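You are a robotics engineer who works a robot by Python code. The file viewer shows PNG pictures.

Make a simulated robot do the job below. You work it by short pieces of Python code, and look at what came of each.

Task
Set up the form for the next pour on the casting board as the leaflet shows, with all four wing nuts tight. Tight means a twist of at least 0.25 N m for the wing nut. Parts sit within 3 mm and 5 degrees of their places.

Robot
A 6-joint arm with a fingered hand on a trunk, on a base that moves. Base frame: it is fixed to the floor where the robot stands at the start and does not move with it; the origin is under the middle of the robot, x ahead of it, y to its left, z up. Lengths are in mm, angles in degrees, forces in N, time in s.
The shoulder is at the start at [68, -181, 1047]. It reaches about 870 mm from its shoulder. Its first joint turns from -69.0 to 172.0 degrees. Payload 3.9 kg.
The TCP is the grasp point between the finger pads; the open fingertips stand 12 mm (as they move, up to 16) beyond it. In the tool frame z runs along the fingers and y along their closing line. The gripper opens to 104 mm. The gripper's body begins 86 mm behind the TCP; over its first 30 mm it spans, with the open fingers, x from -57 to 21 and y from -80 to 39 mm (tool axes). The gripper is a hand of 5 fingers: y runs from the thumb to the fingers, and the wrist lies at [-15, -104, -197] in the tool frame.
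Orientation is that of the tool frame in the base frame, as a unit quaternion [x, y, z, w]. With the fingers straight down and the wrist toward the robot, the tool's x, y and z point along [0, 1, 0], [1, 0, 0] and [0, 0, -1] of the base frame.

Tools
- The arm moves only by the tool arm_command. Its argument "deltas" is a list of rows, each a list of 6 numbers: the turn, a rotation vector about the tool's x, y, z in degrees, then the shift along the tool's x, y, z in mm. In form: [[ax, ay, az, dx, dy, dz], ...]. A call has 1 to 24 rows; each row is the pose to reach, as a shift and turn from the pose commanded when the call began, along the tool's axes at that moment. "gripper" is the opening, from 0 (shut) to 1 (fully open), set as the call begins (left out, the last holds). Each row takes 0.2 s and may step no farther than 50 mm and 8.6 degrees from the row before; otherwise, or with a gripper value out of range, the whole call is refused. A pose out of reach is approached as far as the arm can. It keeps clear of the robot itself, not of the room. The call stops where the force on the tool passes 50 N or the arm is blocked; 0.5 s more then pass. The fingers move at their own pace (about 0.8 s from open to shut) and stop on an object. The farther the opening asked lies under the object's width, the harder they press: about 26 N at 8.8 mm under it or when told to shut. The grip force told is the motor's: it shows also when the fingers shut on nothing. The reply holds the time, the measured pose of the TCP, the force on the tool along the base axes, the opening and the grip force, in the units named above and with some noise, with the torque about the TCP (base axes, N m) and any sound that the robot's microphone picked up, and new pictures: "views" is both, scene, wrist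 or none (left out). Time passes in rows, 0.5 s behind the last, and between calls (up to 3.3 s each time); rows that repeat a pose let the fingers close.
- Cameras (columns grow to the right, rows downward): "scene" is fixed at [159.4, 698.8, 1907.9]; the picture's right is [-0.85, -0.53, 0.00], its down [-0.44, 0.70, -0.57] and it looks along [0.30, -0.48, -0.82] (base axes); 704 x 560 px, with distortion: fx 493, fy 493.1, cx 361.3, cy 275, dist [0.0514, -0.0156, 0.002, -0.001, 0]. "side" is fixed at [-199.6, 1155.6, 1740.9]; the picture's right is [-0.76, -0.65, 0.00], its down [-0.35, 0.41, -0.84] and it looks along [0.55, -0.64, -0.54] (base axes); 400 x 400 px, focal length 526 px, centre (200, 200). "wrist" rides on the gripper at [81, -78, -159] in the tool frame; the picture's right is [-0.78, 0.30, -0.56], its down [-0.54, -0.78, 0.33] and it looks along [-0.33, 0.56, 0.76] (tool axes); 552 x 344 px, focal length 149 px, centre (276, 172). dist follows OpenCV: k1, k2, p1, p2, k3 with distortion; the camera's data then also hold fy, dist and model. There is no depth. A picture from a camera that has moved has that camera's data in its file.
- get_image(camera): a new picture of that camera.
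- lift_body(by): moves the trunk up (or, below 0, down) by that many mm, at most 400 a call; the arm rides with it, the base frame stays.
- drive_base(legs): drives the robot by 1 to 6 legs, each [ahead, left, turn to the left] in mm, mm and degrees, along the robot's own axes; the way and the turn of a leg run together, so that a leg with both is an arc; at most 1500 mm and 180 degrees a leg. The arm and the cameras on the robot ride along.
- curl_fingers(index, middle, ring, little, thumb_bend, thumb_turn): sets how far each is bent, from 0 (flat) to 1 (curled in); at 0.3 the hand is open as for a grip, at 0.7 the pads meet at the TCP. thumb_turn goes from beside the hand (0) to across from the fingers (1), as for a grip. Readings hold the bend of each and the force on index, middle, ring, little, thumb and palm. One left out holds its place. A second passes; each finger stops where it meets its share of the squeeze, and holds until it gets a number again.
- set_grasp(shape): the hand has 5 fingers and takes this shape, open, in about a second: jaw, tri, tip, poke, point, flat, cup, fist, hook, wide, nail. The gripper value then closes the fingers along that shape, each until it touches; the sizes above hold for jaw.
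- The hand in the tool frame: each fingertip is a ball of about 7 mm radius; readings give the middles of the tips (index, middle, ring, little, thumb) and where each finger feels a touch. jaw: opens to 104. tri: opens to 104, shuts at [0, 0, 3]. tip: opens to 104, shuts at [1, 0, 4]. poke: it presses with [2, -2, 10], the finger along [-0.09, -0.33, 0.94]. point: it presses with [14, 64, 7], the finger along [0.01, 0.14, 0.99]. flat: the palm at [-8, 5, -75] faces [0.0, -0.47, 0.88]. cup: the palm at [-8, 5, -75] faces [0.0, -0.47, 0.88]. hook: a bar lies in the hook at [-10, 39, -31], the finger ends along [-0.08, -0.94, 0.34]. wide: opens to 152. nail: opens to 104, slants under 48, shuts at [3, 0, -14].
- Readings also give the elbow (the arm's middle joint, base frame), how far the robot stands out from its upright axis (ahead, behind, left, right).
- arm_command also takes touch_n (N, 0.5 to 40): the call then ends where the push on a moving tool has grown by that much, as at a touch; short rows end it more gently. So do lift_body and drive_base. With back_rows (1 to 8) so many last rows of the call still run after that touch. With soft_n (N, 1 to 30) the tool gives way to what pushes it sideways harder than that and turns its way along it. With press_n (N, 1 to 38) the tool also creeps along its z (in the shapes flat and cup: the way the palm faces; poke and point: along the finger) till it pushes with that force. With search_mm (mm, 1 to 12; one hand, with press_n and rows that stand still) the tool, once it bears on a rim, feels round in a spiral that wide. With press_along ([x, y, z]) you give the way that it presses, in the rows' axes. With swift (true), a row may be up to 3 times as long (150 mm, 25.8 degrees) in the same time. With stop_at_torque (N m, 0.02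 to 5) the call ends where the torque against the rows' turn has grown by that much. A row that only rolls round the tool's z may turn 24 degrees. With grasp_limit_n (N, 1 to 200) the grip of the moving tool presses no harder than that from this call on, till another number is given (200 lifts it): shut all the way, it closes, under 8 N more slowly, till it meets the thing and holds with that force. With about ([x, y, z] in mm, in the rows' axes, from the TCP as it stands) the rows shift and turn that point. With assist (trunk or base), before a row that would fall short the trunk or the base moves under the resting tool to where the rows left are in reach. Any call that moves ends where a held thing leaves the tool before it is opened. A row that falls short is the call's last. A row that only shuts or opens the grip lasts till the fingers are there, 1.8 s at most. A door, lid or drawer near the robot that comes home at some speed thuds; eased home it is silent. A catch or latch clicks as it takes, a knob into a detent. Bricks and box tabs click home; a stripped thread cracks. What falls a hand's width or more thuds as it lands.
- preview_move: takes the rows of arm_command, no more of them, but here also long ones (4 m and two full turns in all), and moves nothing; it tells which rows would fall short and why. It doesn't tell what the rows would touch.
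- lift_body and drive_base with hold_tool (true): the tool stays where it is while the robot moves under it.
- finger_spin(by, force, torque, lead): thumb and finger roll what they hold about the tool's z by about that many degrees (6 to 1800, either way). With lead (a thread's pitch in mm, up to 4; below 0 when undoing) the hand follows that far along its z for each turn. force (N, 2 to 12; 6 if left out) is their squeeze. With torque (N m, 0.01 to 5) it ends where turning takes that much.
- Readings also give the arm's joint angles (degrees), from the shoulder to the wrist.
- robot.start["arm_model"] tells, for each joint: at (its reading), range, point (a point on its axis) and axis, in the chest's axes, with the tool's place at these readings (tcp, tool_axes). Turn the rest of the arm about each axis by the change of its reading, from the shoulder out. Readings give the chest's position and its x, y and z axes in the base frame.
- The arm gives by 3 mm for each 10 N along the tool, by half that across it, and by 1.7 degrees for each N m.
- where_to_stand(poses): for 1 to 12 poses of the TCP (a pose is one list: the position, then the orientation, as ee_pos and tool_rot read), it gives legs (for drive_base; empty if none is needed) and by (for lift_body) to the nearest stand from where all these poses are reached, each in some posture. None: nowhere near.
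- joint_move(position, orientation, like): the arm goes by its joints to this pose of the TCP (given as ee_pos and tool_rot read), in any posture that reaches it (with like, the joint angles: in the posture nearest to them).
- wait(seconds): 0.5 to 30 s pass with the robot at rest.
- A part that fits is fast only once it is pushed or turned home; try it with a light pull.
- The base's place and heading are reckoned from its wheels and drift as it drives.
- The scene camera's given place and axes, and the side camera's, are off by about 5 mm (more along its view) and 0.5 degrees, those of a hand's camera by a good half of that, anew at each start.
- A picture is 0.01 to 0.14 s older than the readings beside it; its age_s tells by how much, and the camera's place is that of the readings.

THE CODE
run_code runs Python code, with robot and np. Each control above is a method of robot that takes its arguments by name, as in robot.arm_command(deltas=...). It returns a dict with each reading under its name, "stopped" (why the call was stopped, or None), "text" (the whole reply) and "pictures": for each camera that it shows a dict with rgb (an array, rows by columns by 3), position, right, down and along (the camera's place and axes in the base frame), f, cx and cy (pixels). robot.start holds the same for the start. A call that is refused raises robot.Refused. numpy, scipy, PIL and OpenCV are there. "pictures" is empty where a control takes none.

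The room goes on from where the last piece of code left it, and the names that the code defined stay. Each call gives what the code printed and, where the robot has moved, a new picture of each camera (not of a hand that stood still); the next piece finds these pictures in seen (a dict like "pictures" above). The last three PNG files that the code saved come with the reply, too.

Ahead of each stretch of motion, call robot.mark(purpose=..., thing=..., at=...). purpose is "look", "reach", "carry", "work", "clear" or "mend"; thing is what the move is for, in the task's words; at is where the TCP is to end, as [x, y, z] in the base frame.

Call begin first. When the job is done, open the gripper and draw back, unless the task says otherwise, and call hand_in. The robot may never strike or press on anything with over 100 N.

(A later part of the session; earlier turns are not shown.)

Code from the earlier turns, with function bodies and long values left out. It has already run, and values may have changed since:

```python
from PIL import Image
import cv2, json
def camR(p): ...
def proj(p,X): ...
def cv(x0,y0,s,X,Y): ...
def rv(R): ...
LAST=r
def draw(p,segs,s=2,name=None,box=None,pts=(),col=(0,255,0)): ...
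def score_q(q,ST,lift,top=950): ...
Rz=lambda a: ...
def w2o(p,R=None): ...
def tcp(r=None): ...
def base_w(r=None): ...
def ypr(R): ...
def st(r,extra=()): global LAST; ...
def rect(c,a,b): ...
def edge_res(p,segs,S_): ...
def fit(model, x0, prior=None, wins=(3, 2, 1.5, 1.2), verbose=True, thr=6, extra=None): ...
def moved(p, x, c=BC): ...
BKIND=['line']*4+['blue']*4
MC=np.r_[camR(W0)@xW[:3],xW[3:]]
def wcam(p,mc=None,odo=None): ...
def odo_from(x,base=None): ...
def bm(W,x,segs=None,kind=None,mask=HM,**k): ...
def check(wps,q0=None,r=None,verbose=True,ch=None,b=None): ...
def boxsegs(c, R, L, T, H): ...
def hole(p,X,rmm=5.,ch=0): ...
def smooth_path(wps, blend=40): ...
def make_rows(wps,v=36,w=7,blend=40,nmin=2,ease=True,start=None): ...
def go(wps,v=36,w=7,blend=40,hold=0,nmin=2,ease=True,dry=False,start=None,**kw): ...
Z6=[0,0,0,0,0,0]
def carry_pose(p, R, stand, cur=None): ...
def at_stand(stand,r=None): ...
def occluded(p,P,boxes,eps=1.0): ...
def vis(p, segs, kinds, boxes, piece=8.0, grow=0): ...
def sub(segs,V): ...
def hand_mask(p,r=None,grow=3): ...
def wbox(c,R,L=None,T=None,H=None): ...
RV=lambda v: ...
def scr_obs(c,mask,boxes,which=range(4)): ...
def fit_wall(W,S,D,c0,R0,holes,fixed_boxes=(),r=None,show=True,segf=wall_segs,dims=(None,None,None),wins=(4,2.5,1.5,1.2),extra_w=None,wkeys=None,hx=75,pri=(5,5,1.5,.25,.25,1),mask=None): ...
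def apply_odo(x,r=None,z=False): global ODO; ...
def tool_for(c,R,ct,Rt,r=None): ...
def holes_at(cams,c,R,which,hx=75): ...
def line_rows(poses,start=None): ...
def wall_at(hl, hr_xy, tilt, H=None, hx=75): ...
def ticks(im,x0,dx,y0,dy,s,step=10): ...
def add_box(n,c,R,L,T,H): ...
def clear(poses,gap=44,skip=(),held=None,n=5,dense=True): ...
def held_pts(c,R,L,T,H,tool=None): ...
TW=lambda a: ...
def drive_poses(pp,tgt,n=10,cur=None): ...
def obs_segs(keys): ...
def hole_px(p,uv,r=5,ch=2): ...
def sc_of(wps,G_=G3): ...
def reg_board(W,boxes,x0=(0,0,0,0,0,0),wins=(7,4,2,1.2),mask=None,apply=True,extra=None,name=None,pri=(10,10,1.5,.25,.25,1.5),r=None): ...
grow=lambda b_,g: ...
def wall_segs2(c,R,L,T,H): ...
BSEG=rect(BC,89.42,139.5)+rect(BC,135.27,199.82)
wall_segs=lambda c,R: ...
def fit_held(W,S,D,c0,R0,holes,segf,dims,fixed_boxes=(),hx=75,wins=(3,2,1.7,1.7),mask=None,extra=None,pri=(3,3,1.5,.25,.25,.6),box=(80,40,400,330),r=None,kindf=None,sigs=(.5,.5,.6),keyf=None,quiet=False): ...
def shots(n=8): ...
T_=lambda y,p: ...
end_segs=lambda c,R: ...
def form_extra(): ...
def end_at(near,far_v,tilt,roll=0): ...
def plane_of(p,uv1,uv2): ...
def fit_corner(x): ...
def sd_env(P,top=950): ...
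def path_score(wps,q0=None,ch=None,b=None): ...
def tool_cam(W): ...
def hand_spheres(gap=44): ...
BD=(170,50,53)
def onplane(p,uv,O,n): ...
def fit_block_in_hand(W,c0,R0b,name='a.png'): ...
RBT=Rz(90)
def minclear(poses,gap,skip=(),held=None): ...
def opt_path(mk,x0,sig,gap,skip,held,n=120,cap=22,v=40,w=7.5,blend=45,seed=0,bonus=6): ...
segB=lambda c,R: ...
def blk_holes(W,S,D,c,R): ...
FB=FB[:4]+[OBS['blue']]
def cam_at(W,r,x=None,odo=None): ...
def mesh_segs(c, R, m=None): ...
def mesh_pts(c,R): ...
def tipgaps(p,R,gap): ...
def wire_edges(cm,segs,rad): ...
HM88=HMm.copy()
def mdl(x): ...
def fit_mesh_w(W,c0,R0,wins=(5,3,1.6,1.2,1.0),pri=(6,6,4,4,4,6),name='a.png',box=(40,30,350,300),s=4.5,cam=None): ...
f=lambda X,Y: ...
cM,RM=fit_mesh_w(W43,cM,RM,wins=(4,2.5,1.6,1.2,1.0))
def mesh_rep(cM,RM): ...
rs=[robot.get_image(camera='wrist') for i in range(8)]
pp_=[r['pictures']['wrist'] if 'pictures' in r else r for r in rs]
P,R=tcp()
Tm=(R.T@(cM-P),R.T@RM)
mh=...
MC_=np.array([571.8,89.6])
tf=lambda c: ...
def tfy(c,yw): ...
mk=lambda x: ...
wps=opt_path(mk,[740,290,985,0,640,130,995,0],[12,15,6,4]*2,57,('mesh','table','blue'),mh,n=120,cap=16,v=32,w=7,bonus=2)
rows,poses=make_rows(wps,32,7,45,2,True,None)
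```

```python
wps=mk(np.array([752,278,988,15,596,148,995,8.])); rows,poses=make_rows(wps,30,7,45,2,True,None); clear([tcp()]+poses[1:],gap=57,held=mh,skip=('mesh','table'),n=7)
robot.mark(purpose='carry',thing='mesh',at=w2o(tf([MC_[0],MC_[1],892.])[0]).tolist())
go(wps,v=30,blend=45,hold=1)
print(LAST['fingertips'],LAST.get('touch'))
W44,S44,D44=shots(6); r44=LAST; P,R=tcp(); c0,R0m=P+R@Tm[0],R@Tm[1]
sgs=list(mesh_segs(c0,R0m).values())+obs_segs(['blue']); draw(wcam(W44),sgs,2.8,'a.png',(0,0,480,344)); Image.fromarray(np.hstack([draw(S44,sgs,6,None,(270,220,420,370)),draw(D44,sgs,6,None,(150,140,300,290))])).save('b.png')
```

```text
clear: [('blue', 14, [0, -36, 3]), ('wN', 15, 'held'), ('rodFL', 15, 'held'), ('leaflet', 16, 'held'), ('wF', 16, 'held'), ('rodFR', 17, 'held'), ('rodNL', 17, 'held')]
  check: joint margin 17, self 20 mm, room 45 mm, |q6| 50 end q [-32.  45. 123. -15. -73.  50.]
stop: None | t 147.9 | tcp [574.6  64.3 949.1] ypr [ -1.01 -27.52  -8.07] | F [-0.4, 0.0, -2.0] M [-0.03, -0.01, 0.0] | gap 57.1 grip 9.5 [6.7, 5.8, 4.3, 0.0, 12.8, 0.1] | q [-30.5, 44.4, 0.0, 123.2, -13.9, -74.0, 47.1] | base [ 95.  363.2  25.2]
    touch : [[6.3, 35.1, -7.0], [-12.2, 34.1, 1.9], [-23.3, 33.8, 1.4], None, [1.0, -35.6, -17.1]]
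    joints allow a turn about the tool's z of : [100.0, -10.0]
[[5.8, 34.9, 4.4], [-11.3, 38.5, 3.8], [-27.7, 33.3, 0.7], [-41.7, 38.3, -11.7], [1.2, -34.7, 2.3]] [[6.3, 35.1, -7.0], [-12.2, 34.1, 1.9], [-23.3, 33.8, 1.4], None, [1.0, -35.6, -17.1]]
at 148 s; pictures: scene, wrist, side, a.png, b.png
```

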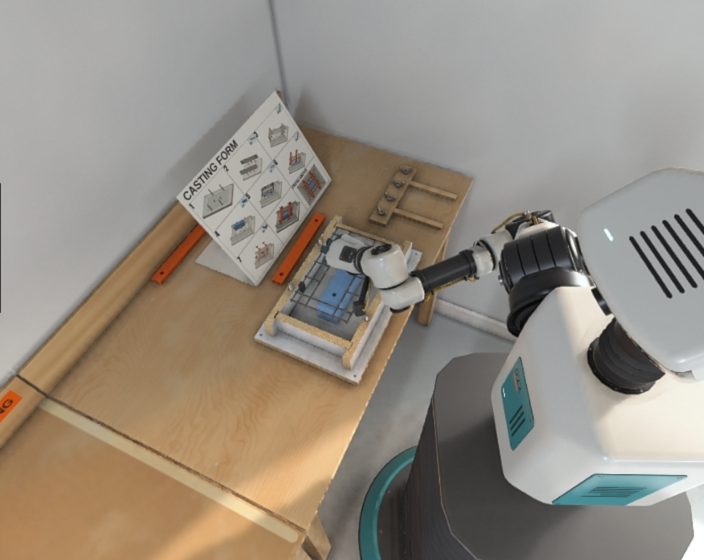

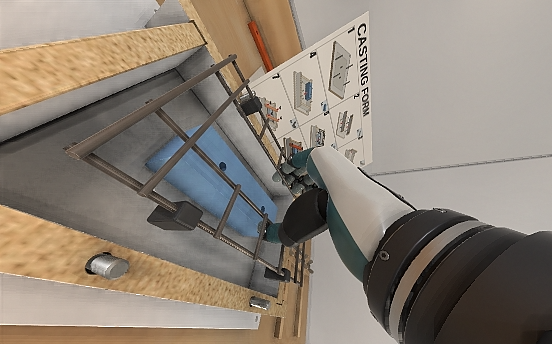

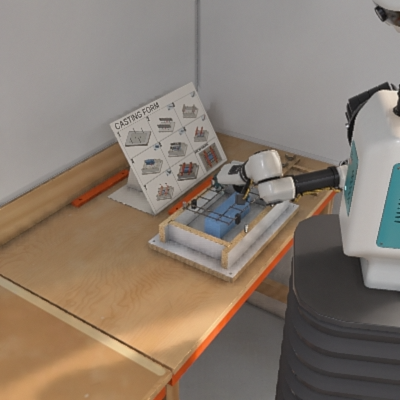

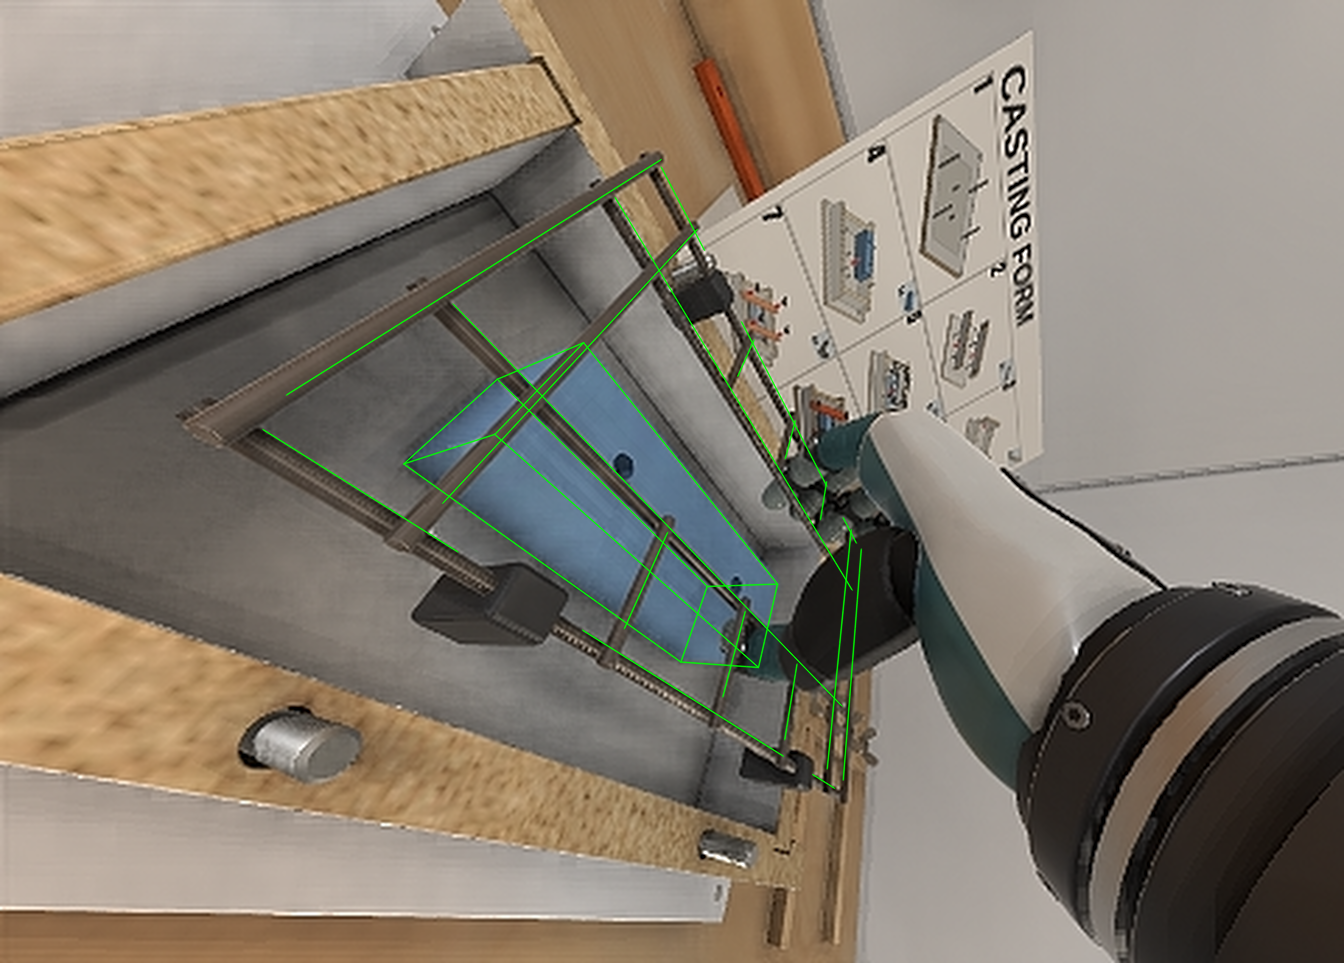

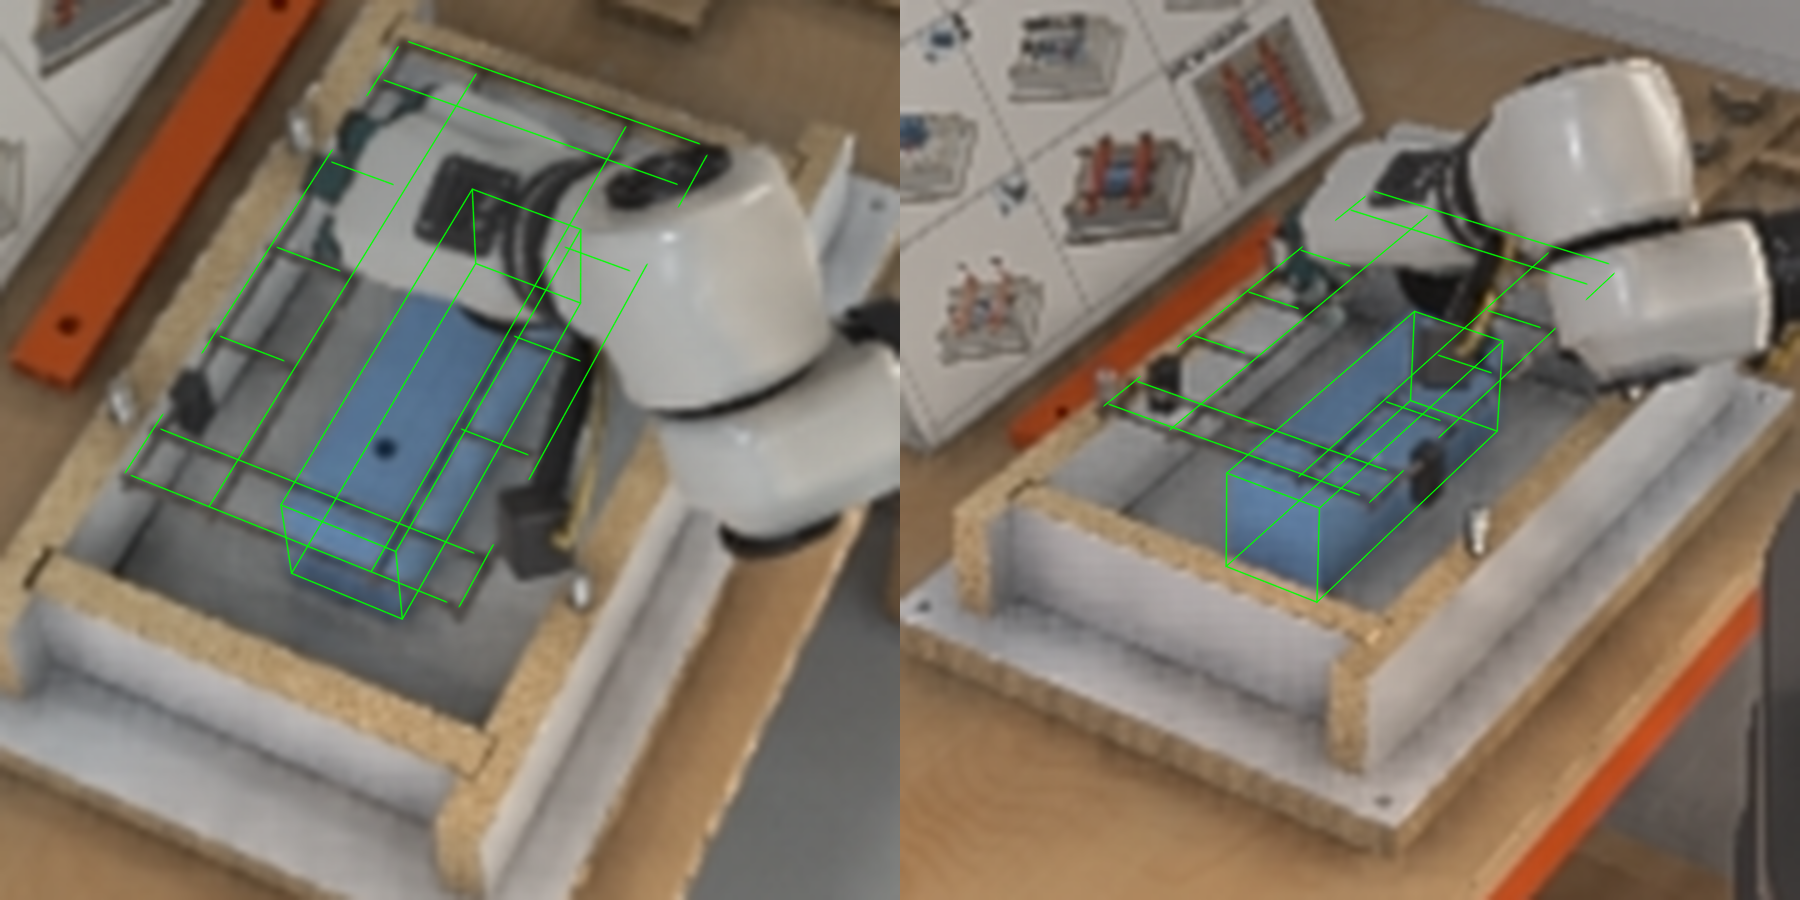

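```python
BLK=np.array([571.8,89.6,921.3])
def fit_mesh_all(W,S,D,c0,R0,r=None,wins=((5,3),(1.8,1.3,1.1)),box=(0,0,400,344),useSD=True,x0=None):
    r=r or LAST; P0=tcp(r)[0]; cw=wcam(W); mS,mD=hand_mask(S,r),hand_mask(D,r); pose=lambda x:(c0+x[6:9],RV(x[9:12])@R0); x=np.zeros(12) if x0 is None else np.array(x0,float)
    ex=form_extra(); b_=boxsegs(BLK,RBT,*BD); fs=BSEG+ex[0]+[b_[k] for k in('tm','te1','v1p','be1','bp','v1m')]; fk=BKIND+ex[1]+['chroma']*6
    for rep,ws in enumerate(wins):
        cm=moved(cw,x[:6],P0); sg=list(mesh_segs(*pose(x)).values()); VB=vis(cm,fs,None,FB); VV=[vis(c_,sg,None,FB) for c_ in(cm,S,D)]
        mk_=HM88.copy()
        for A_,B_ in sg+[(pose(x)[0]+pose(x)[1]@[a_*70.5,b2*70,4],pose(x)[0]+pose(x)[1]@[a_*70.5,b2*70,-24]) for a_ in(1,-1) for b2 in(1,-1)]:
            rad=2.5 if abs(A_[2]-B_[2])<20 else 10
            for X in np.linspace(A_,B_,120):
                u=proj(cm,X)[0]; z=(X-cm['position'])@camR(cm)[2]
                if z>20: cv2.circle(mk_,(int(round(u[0])),int(round(u[1]))),int(rad*149/z*(1+np.hypot(u[0]-276,u[1]-172)/300)+2.5),1,-1)
        def mdl(x):
            cm=moved(cw,x[:6],P0); sg=list(mesh_segs(*pose(x)).values()); sw=sub(sg,VV[0])
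            M=[dict(cam=cm,segs=sub(fs,VB),kind=[fk[v[0]] for v in VB],mask=mk_,thr=4),
               dict(cam=cm,segs=sw if rep==0 else wire_edges(cm,sw,2.),kind='line' if rep==0 else 'edge',mask=HM88,thr=3,sig=.5)]
            if useSD: M+=[dict(cam=S,segs=sub(sg,VV[1]),kind='line',mask=mS,thr=3,sig=.5),dict(cam=D,segs=sub(sg,VV[2]),kind='line',mask=mD,thr=3,sig=.6)]
            return M
        x=fit(mdl,x,wins=ws,verbose=False,extra=lambda x:x/np.r_[3,3,1.5,.25,.25,.6,10,10,10,4,4,4])
    M=mdl(x); draw(M[0]['cam'],M[0]['segs']+M[1]['segs'],3.3,'a.png',box)
    if useSD: Image.fromarray(np.hstack([draw(S,M[2]['segs'],6,None,(280,230,400,360)),draw(D,M[3]['segs'],6,None,(160,150,280,280))])).save('b.png')
    c,R=pose(x); print('cam',x[:6].round(2),'mesh',c.round(2),np.degrees(rv(R@RBT.T)).round(2)); return x,c,R
c1,R1=fit_mesh_w(W44,c0,R0m,wins=(6,3,1.6,1.2,1.0),name=None)
x44,cM,RM=fit_mesh_all(W44,S44,D44,c1,R1)
P,R=tcp(); Pt,Rt=P+x44[:3],RV(x44[3:6])@R
tips=np.array(LAST['fingertips']); print('tips',[(Pt+Rt@t).round(1).tolist() for t in tips]); print('touch',[(RM.T@(Pt+Rt@np.array(t)-cM)).round(1).tolist() for t in LAST['touch'] if t]); print('camera',wcam(W44)['position'])
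```

```text
mesh fit [-2.02  0.89 -0.62 -0.32  0.95  0.07]
cam [-0.6  -0.52  0.08  0.1   0.53 -0.41] mesh [571.63  90.13 957.82] [-0.29  2.05 -0.34]
tips [[609.2, 68.3, 946.7], [612.4, 53.5, 955.5], [606.6, 40.2, 965.2], [609.8, 33.7, 983.1], [539.8, 62.4, 942.6]]
touch [[-15.9, -36.5, -0.1], [-36.5, -36.4, 0.4], [-46.2, -35.7, 5.8], [-19.3, 35.0, 0.5]]
camera [ 477.29  206.01 1042.07]
at 148 s; pictures: a.png, b.png
```

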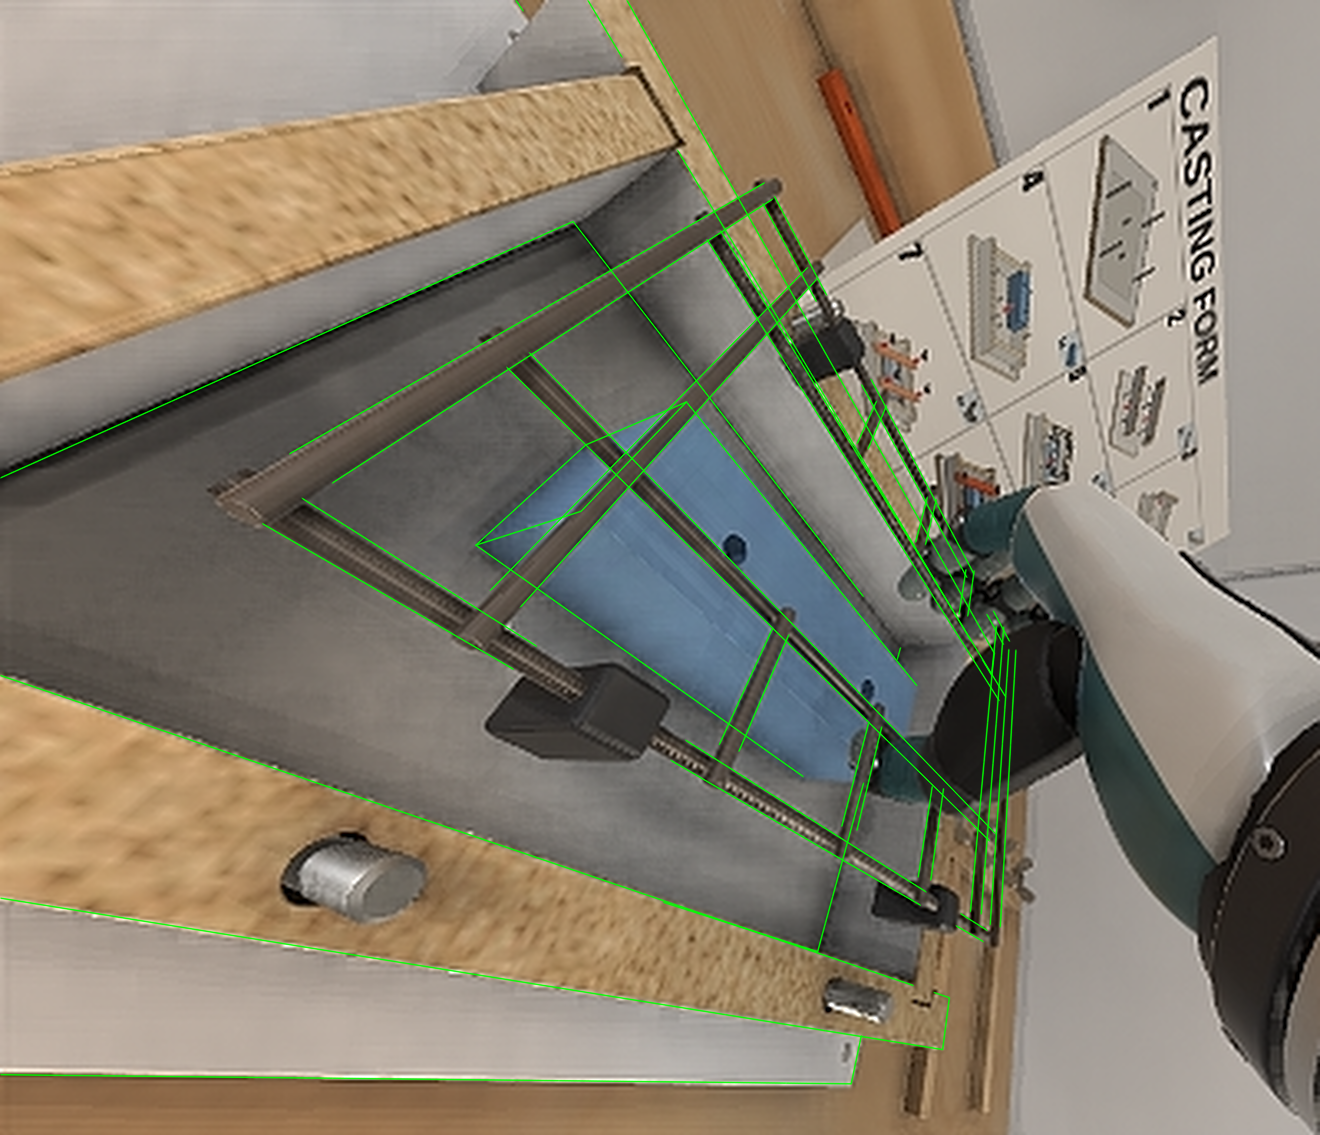

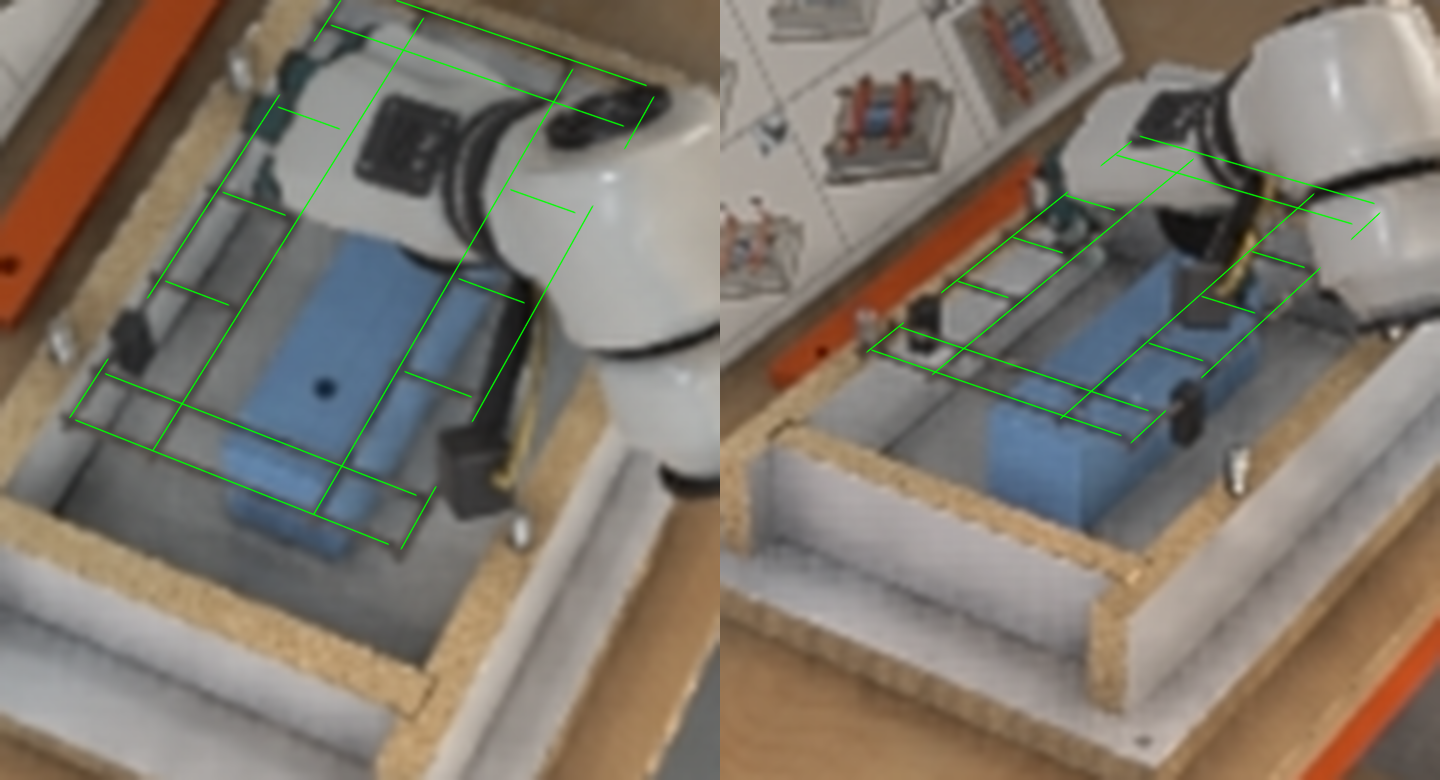

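```python
apply_odo(x44); P,R=tcp(); Tm=(R.T@(cM-P),R.T@RM)
Rq=Rz(.34)@RM
poses=[tool_for(cM,RM,[570.3,90.1,z],Rq) for z in(953,948,944,940,936,931,926,921,916,911,906,902)]
check([tcp()]+poses)
st(robot.arm_command(deltas=line_rows(poses),touch_n=4),extra=('fingertips',))
W45,S45,D45=shots(6); P,R=tcp(); c0,R0m=P+R@Tm[0],R@Tm[1]; print(c0)
x45,cM,RM=fit_mesh_all(W45,S45,D45,c0,R0m,wins=((4,2.5),(1.8,1.3,1.1)))
```

```text
check: joint margin 22, self 127 mm, room 61 mm, |q6| 64 end q [-27.  33. 113. -21. -64.  42.]
stop: None | t 150.7 | tcp [572.   64.8 893.7] ypr [ -1.42 -27.52  -8.07] | F [-0.4, -0.6, -1.2] M [-0.05, -0.01, 0.0] | gap 57.1 grip 9.9 [6.8, 6.0, 5.0, 0.1, 12.9, 0.0] | q [-27.0, 32.6, 0.0, 113.2, -21.5, -64.9, 41.8] | base [ 96.5 366.1  24.8]
    fingertips : [[6.1, 34.7, 3.5], [-11.3, 38.5, 3.8], [-27.0, 32.8, -0.4], [-41.7, 38.3, -11.7], [1.2, -34.7, 2.3]]
    touch : [[6.4, 34.9, -6.7], [-12.1, 33.7, 2.4], [-23.6, 34.0, 0.9], None, [0.9, -36.0, -17.3]]
    joints allow a turn about the tool's z of : [110.0, -100.0]
[569.66  91.19 902.42]
cam [-0.39  0.72  0.27  0.    0.32  0.03] mesh [569.92  92.96 901.89] [-0.32  1.9   0.01]
at 151 s; pictures: scene, wrist, side, a.png, b.png
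```

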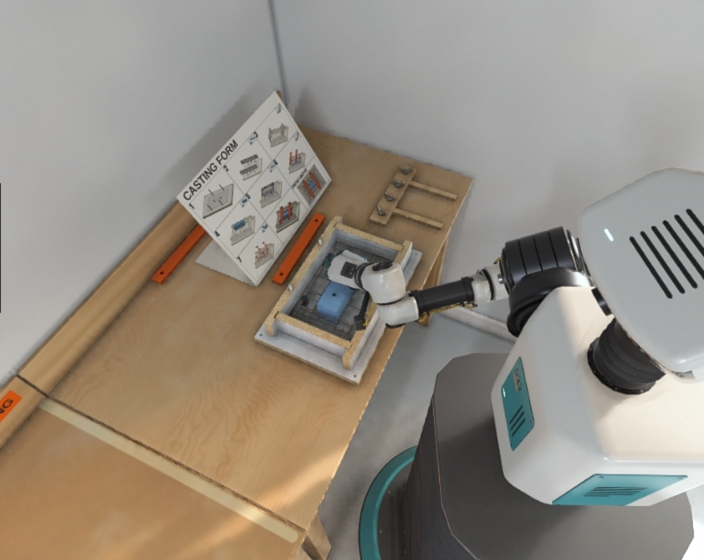

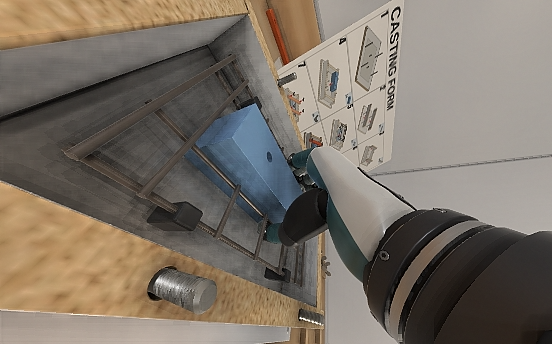

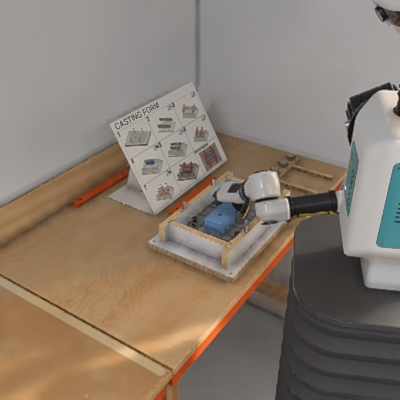

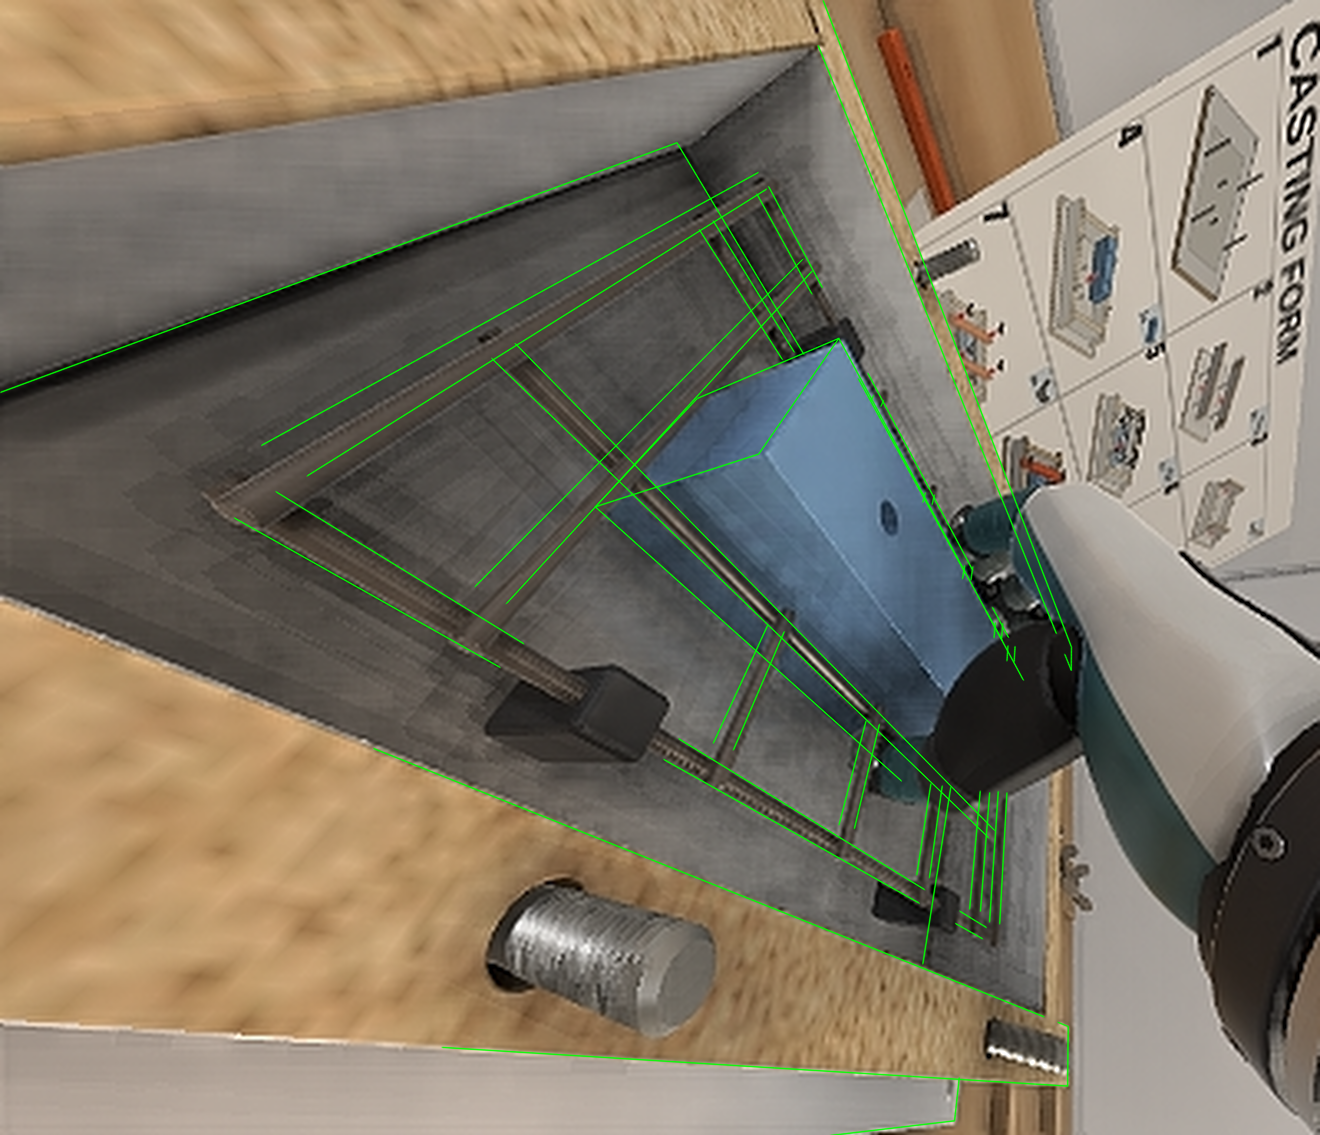

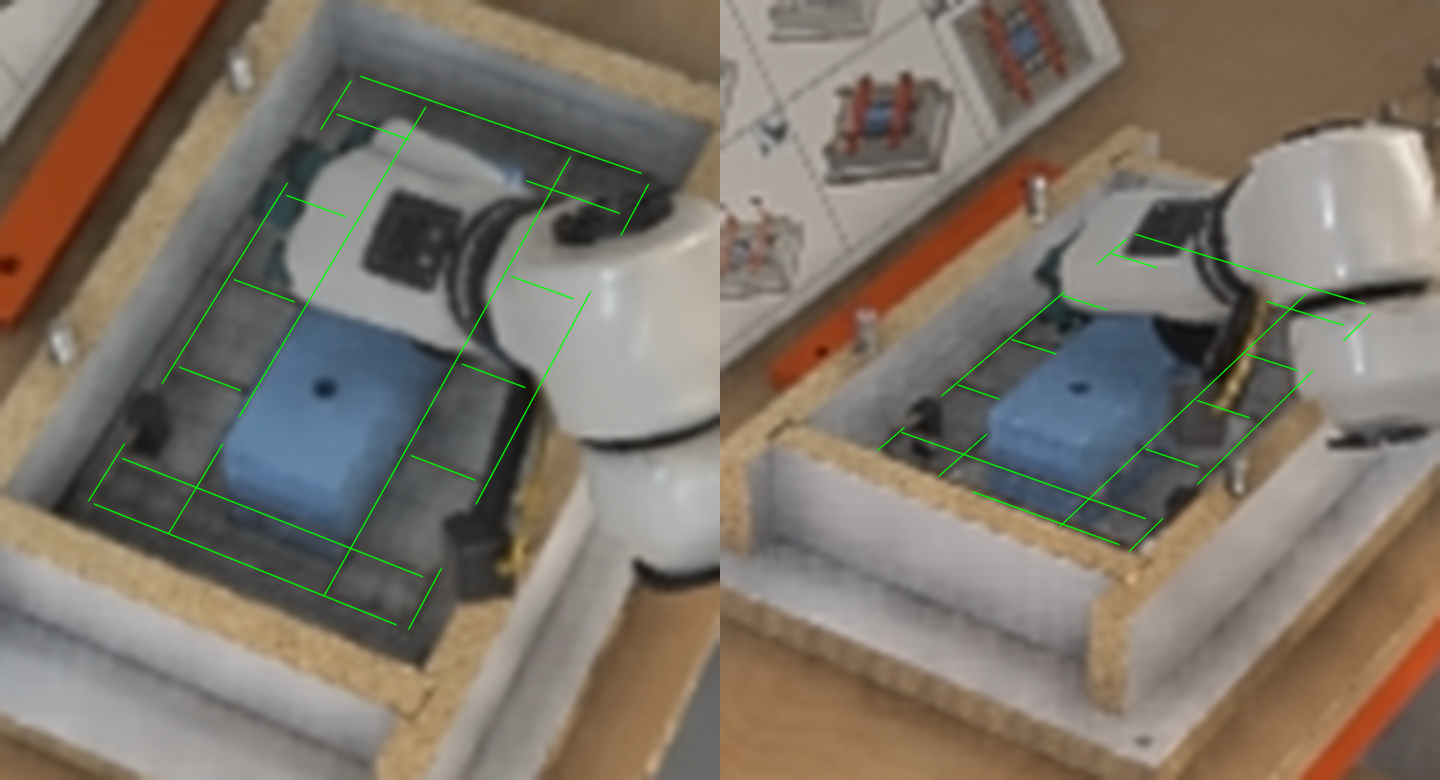

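```python
def rod_edges(cm,z0=926,z1=943,keys=('FL','FR','NL','NR')):
    RD=dict(FL=(671.6,165.1),FR=(671.6,15.1),NL=(472.8,165.1),NR=(472.8,15.1))
    return wire_edges(cm,[(np.r_[RD[k],z0],np.r_[RD[k],z1]) for k in keys],3.95)
cw=wcam(W45); P0=tcp()[0]; ex=form_extra()
def mdl(x):
    cm=moved(cw,x[:6],P0); b_=boxsegs(BLK+[x[6],x[7],0],Rz(x[8])@RBT,*BD); c_=P0+x[:3]+RV(x[3:6])@(c0-P0)+x[9:12]; R_=RV(x[3:6])@RV(x[12:15])@R0m; sg=list(mesh_segs(c_,R_).values())
    return [dict(cam=cm,segs=sub(BSEG+ex[0],VB),kind=[(BKIND+ex[1])[v[0]] for v in VB],mask=HM88,thr=4),
            dict(cam=cm,segs=[b_[k] for k in('tm','tp','te1','v1p','v1m','bp')],kind='edge',mask=HM88,thr=3,pts=[(BLK+[x[6],x[7]+45,0],hB,.3)]),
            dict(cam=cm,segs=rod_edges(cm,keys=('NL','NR')),kind='chroma',thr=4),
            dict(cam=cm,segs=wire_edges(cm,sub(sg,VM),2.),kind='chroma',mask=HM88,thr=1.5)]
VB=vis(cw,BSEG+ex[0],None,FB); VM=vis(cw,list(mesh_segs(c0,R0m).values()),None,FB); hB=hole_px(W45,cv(0,0,3.3,889,517),6)
xx=fit(mdl,np.zeros(15),wins=(4,2.5,1.6,1.2),extra=lambda x:x/np.r_[3,3,1.5,.25,.25,.6,.5,.5,.3,.5,.5,.5,.3,.3,.3])
M=mdl(xx); draw(M[0]['cam'],sum([m['segs'] for m in M],[]),3.3,'a.png',(0,0,400,344))
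cM=P0+xx[:3]+RV(xx[3:6])@(c0-P0)+xx[9:12]; RM=RV(xx[3:6])@RV(xx[12:15])@R0m; print(cM,np.degrees(rv(RM@RBT.T)),'block',BLK[:2]+xx[6:8])
```

```text
x [-0.37  0.83  0.26 -0.02  0.33  0.05  0.06 -0.77 -0.71  0.63 -1.09 -1.04 -0.16 -0.54  0.14] sd [0.03 0.06 0.11 0.05 0.02 0.01 0.14 0.1  0.12 0.07 0.03 0.07 0.05 0.07 0.03]
   edges [(0, 32, -0.45), (1, 14, -0.89), (2, 73, 0.12), (4, 5, -0.4), (8, 148, 0.06), (9, 167, -0.03), (12, 2, -1.25), (14, 53, 0.05), (15, 69, 0.16)]
   edges [(0, 29, 0.33), (1, 40, 0.08), (2, 19, -0.08), (3, 18, -0.29), (4, 22, 0.11), (5, 50, -0.42)]
   pts [[-0.62, 0.28]]
   edges [(1, 1, -1.17), (2, 8, 0.76), (3, 9, 0.14)]
   edges [(0, 4, -0.03), (1, 3, -0.19), (2, 36, 0.42), (3, 15, -1.07), (4, 40, 0.18), (5, 23, -0.72), (8, 10, 1.01), (10, 13, 0.04), (11, 12, -0.29), (12, 68, 0.22), (13, 66, -0.47), (14, 12, 0.03), (15, 15, -0.03), (16, 44, 0.69), (17, 81, -0.03), (20, 13, 0.06), (21, 10, -0.0), (22, 61, 0.09), (23, 64, -0.5), (26, 8, 0.1), (27, 8, 0.01), (28, 3, -0.02), (29, 1, -0.58), (33, 1, 0.17), (36, 17, 0.26), (37, 18, -0.4)]
[569.95  90.94 901.66] [-0.47  1.84 -0.16] block [571.86  88.83]
at 151 s; pictures: a.png
```

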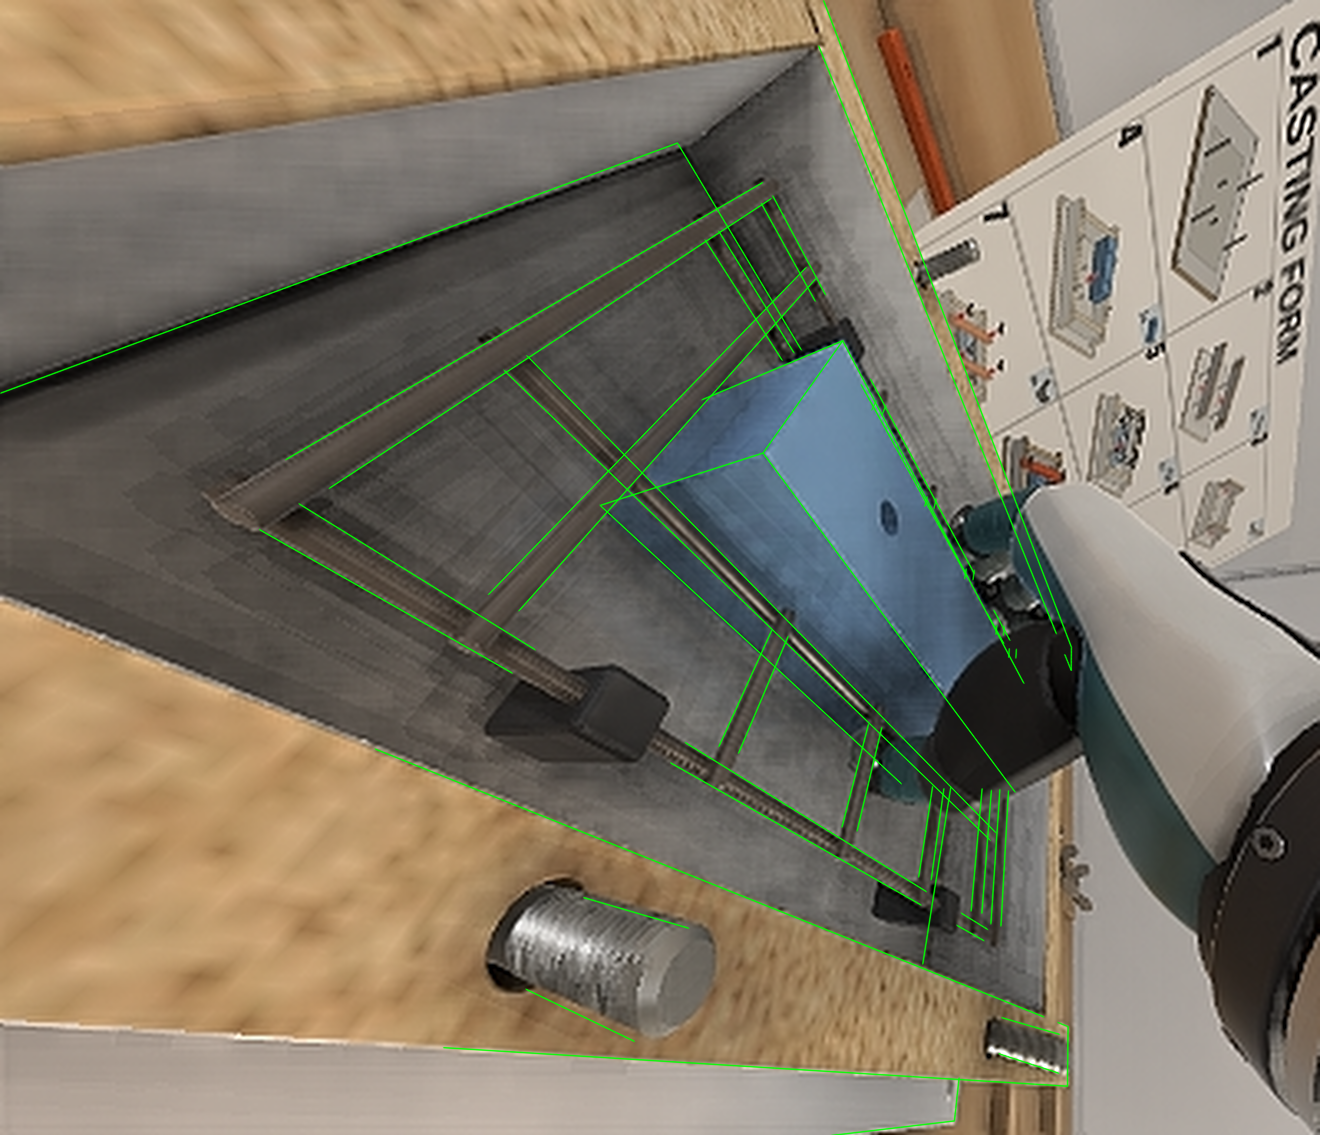

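```python
apply_odo(xx[:6]); P,R=tcp(); cM=cM+[-.2,.5,0]; Tm=(R.T@(cM-P),R.T@RM); dRm=np.degrees(rv(RBT@RM.T))
poses=[tool_for(cM,RM,[cM[0]+(572.1-cM[0])*u,cM[1]+(90.1-cM[1])*u,z],RV(dRm*u)@RM) for u,z in((.5,900),(.9,898),(1,896),(1,894.5),(1,893),(1,891.5),(1,890),(1,888.5))]
st(robot.arm_command(deltas=line_rows(poses),touch_n=4),extra=('fingertips',))
W46,S46,D46=shots(6); P,R=tcp(); c0,R0m=P+R@Tm[0],R@Tm[1]; print(c0)
cw=wcam(W46); P0=P; VB=vis(cw,BSEG+ex[0],None,FB); VM=vis(cw,list(mesh_segs(c0,R0m).values()),None,FB); hB=hole_px(W46,proj(cw,BLK+[0,44,0])[0],6)
xx=fit(mdl,np.zeros(15),wins=(4,2.5,1.6,1.2),extra=lambda x:x/np.r_[3,3,1.5,.25,.25,.6,.5,.5,.3,1.5,1.5,1.5,.8,.8,.8],verbose=False); print(xx.round(2))
M=mdl(xx); draw(M[0]['cam'],sum([m['segs'] for m in M],[]),3.3,'a.png',(0,0,400,344))
cM=P0+xx[:3]+RV(xx[3:6])@(c0-P0)+xx[9:12]; RM=RV(xx[3:6])@RV(xx[12:15])@R0m; print(cM,np.degrees(rv(RM@RBT.T)),'block',BLK[:2]+xx[6:8])
```

```text
stop: stopped in row 7: the force on the tool changed by as much as was asked; the commanded pose now lies on the row's line, as far along as the tool got | t 152.6 | tcp [574.4  63.8 886.2] ypr [ -1.78 -26.63 -10.04] | F [0.0, -0.2, -1.0] M [-0.06, 0.03, -0.02] | gap 57.1 grip 9.7 [6.7, 5.9, 4.6, 0.0, 13.6, 0.0] | q [-27.9, 32.6, 0.0, 111.4, -23.5, -61.2, 44.7] | base [ 95.9 366.5  24.9]
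    fingertips : [[6.1, 34.7, 3.5], [-11.3, 38.5, 3.8], [-27.0, 32.8, -0.4], [-41.7, 38.3, -11.7], [0.8, -34.7, 2.5]]
    touch : [[5.5, 33.7, -6.6], [-11.7, 33.9, 2.4], [-23.1, 33.2, 2.4], None, [0.2, -37.0, -17.5]]
    joints allow a turn about the tool's z of : [110.0, -140.0]
    stopped in row 7 : the force on the tool changed by as much as was asked; the commanded pose now lies on the row's line, as far along as the tool got
[572.06  89.43 894.47]
[-0.91 -0.07  0.12 -0.04  0.35  0.14  1.07 -1.06  0.16  0.38 -0.31  1.    0.04 -0.08  0.34]
[571.52  89.05 895.59] [0.36 0.33 0.82] block [572.87  88.54]
at 153 s; pictures: scene, wrist, side, a.png
```

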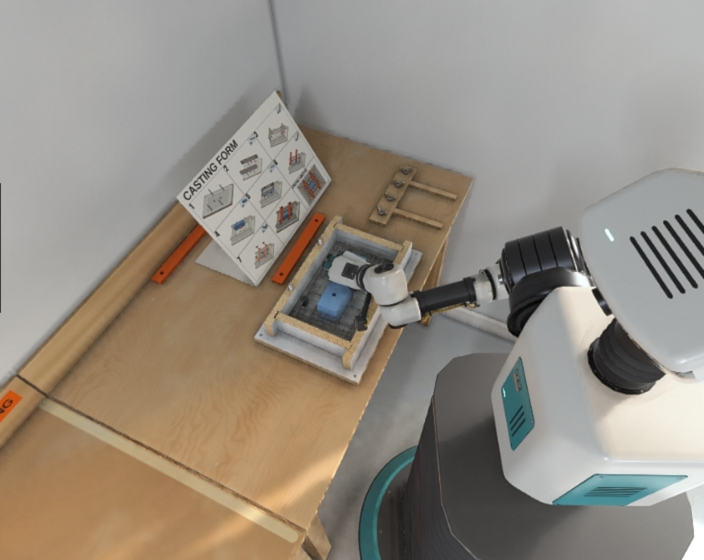

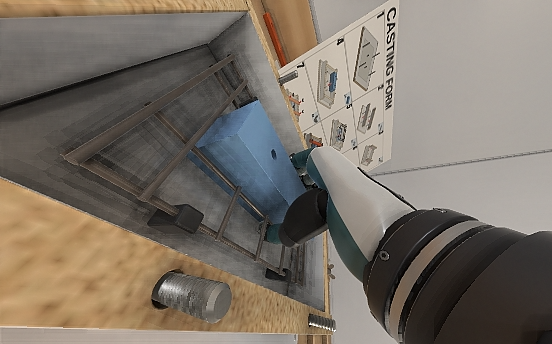

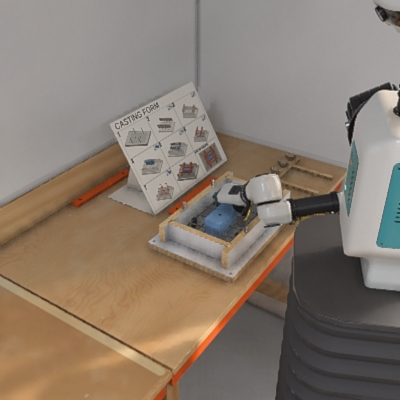

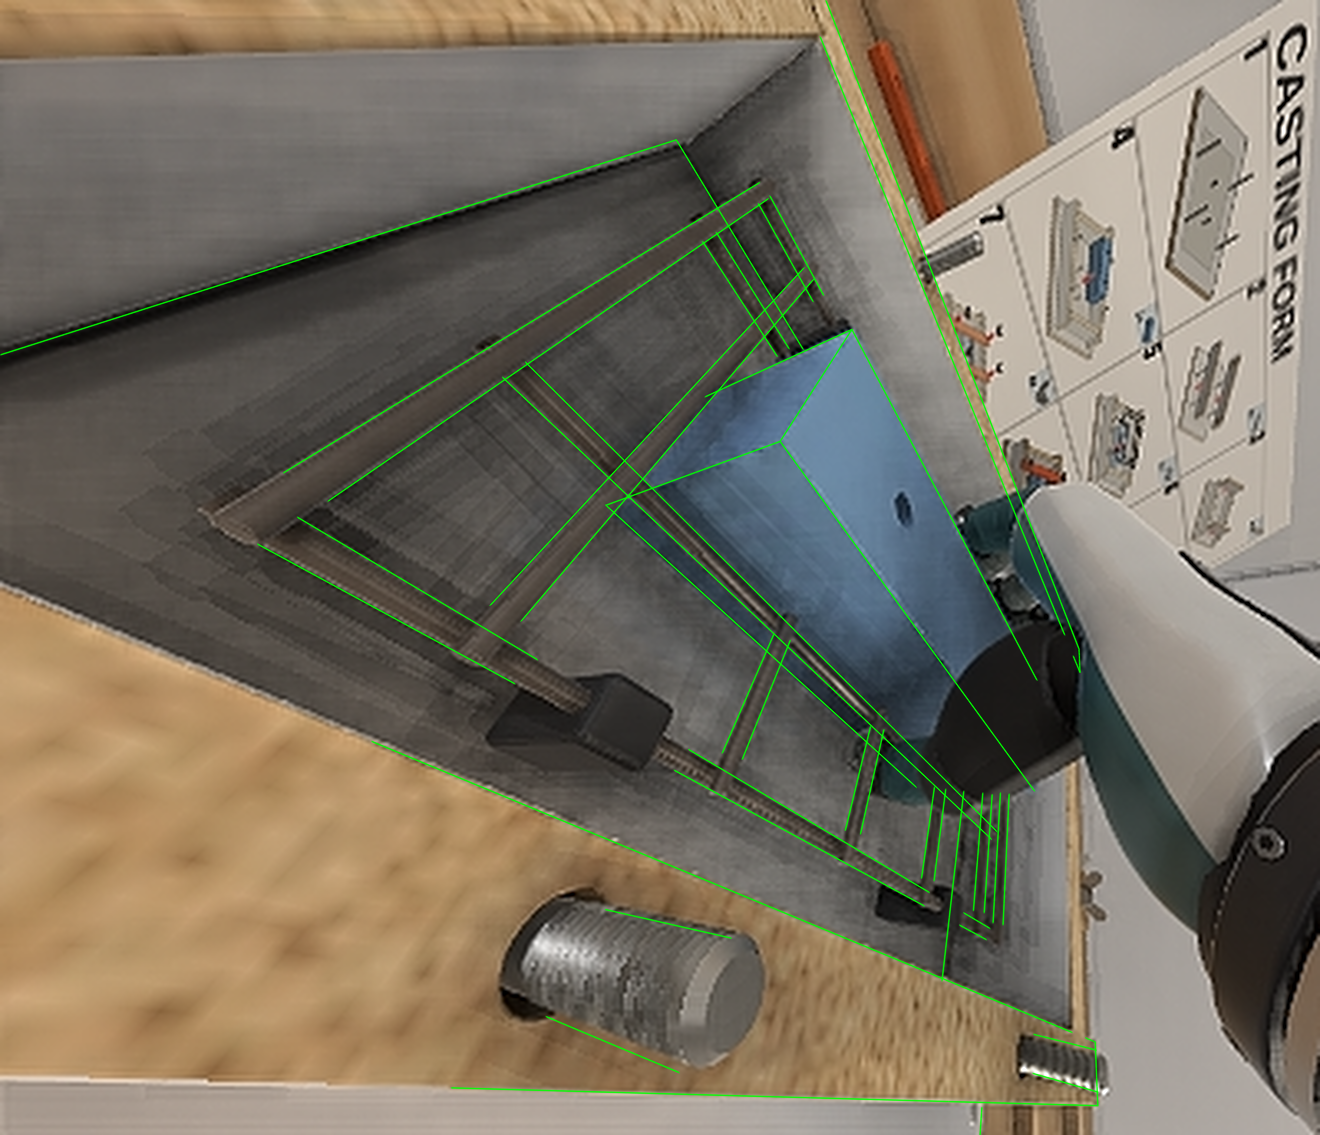

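```python
robot.mark(purpose='clear',thing='mesh',at=w2o(tcp()[0]+[0,0,100]).tolist())
st(robot.arm_command(deltas=[Z6]*2,gripper=0.83),extra=('fingertips',))
W47,S47,D47=shots(8); P,R=tcp(); c0,R0m=cM+[0,0,-1.5],RM
cw=wcam(W47); P0=P; VB=vis(cw,BSEG+ex[0],None,FB); VM=vis(cw,list(mesh_segs(c0,R0m).values()),None,FB); hB=hole_px(W47,proj(cw,BLK+[0,44,0])[0],6)
xx=fit(mdl,np.zeros(15),wins=(5,3,1.6,1.2),extra=lambda x:x/np.r_[3,3,1.5,.25,.25,.6,.5,.5,.3,2.5,2.5,2.5,.8,.8,.8],verbose=False); print(xx.round(2))
M=mdl(xx); draw(M[0]['cam'],sum([m['segs'] for m in M],[]),3.3,'a.png',(0,0,400,344))
cM=P0+xx[:3]+RV(xx[3:6])@(c0-P0)+xx[9:12]; RM=RV(xx[3:6])@RV(xx[12:15])@R0m; print(cM,np.degrees(rv(RM@RBT.T)),'block',BLK[:2]+xx[6:8])
```

```text
stop: None | t 154.1 | tcp [573.5  63.6 887.6] ypr [ -1.35 -26.8   -9.6 ] | F [-1.1, -0.1, 3.6] M [-0.06, 0.28, 0.02] | gap 87.2 grip 0.0 [0.0, 0.1, 0.0, 0.1, 3.4, 0.1] | q [-27.9, 32.8, 0.0, 111.6, -23.0, -61.4, 44.5] | base [ 95.9 366.5  24.9]
    mean force : [0.2, -0.26, 1.32]
    fingertips : [[5.9, 50.2, 3.6], [-11.3, 50.0, 3.8], [-26.9, 50.9, -0.1], [-42.0, 47.9, -14.2], [-0.7, -58.2, 1.9]]
    touch : [None, None, None, None, [3.2, -65.2, 9.0]]
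    joints allow a turn about the tool's z of : [110.0, -140.0]
[-0.09 -0.92  1.6  -0.03  0.32  0.03  0.97 -1.02  0.12  1.03  0.55 -3.39 -0.3  -0.61  1.1 ]
[572.49  88.68 892.3 ] [0.03 0.05 1.96] block [572.77  88.58]
at 154 s; pictures: scene, wrist, side, a.png
```

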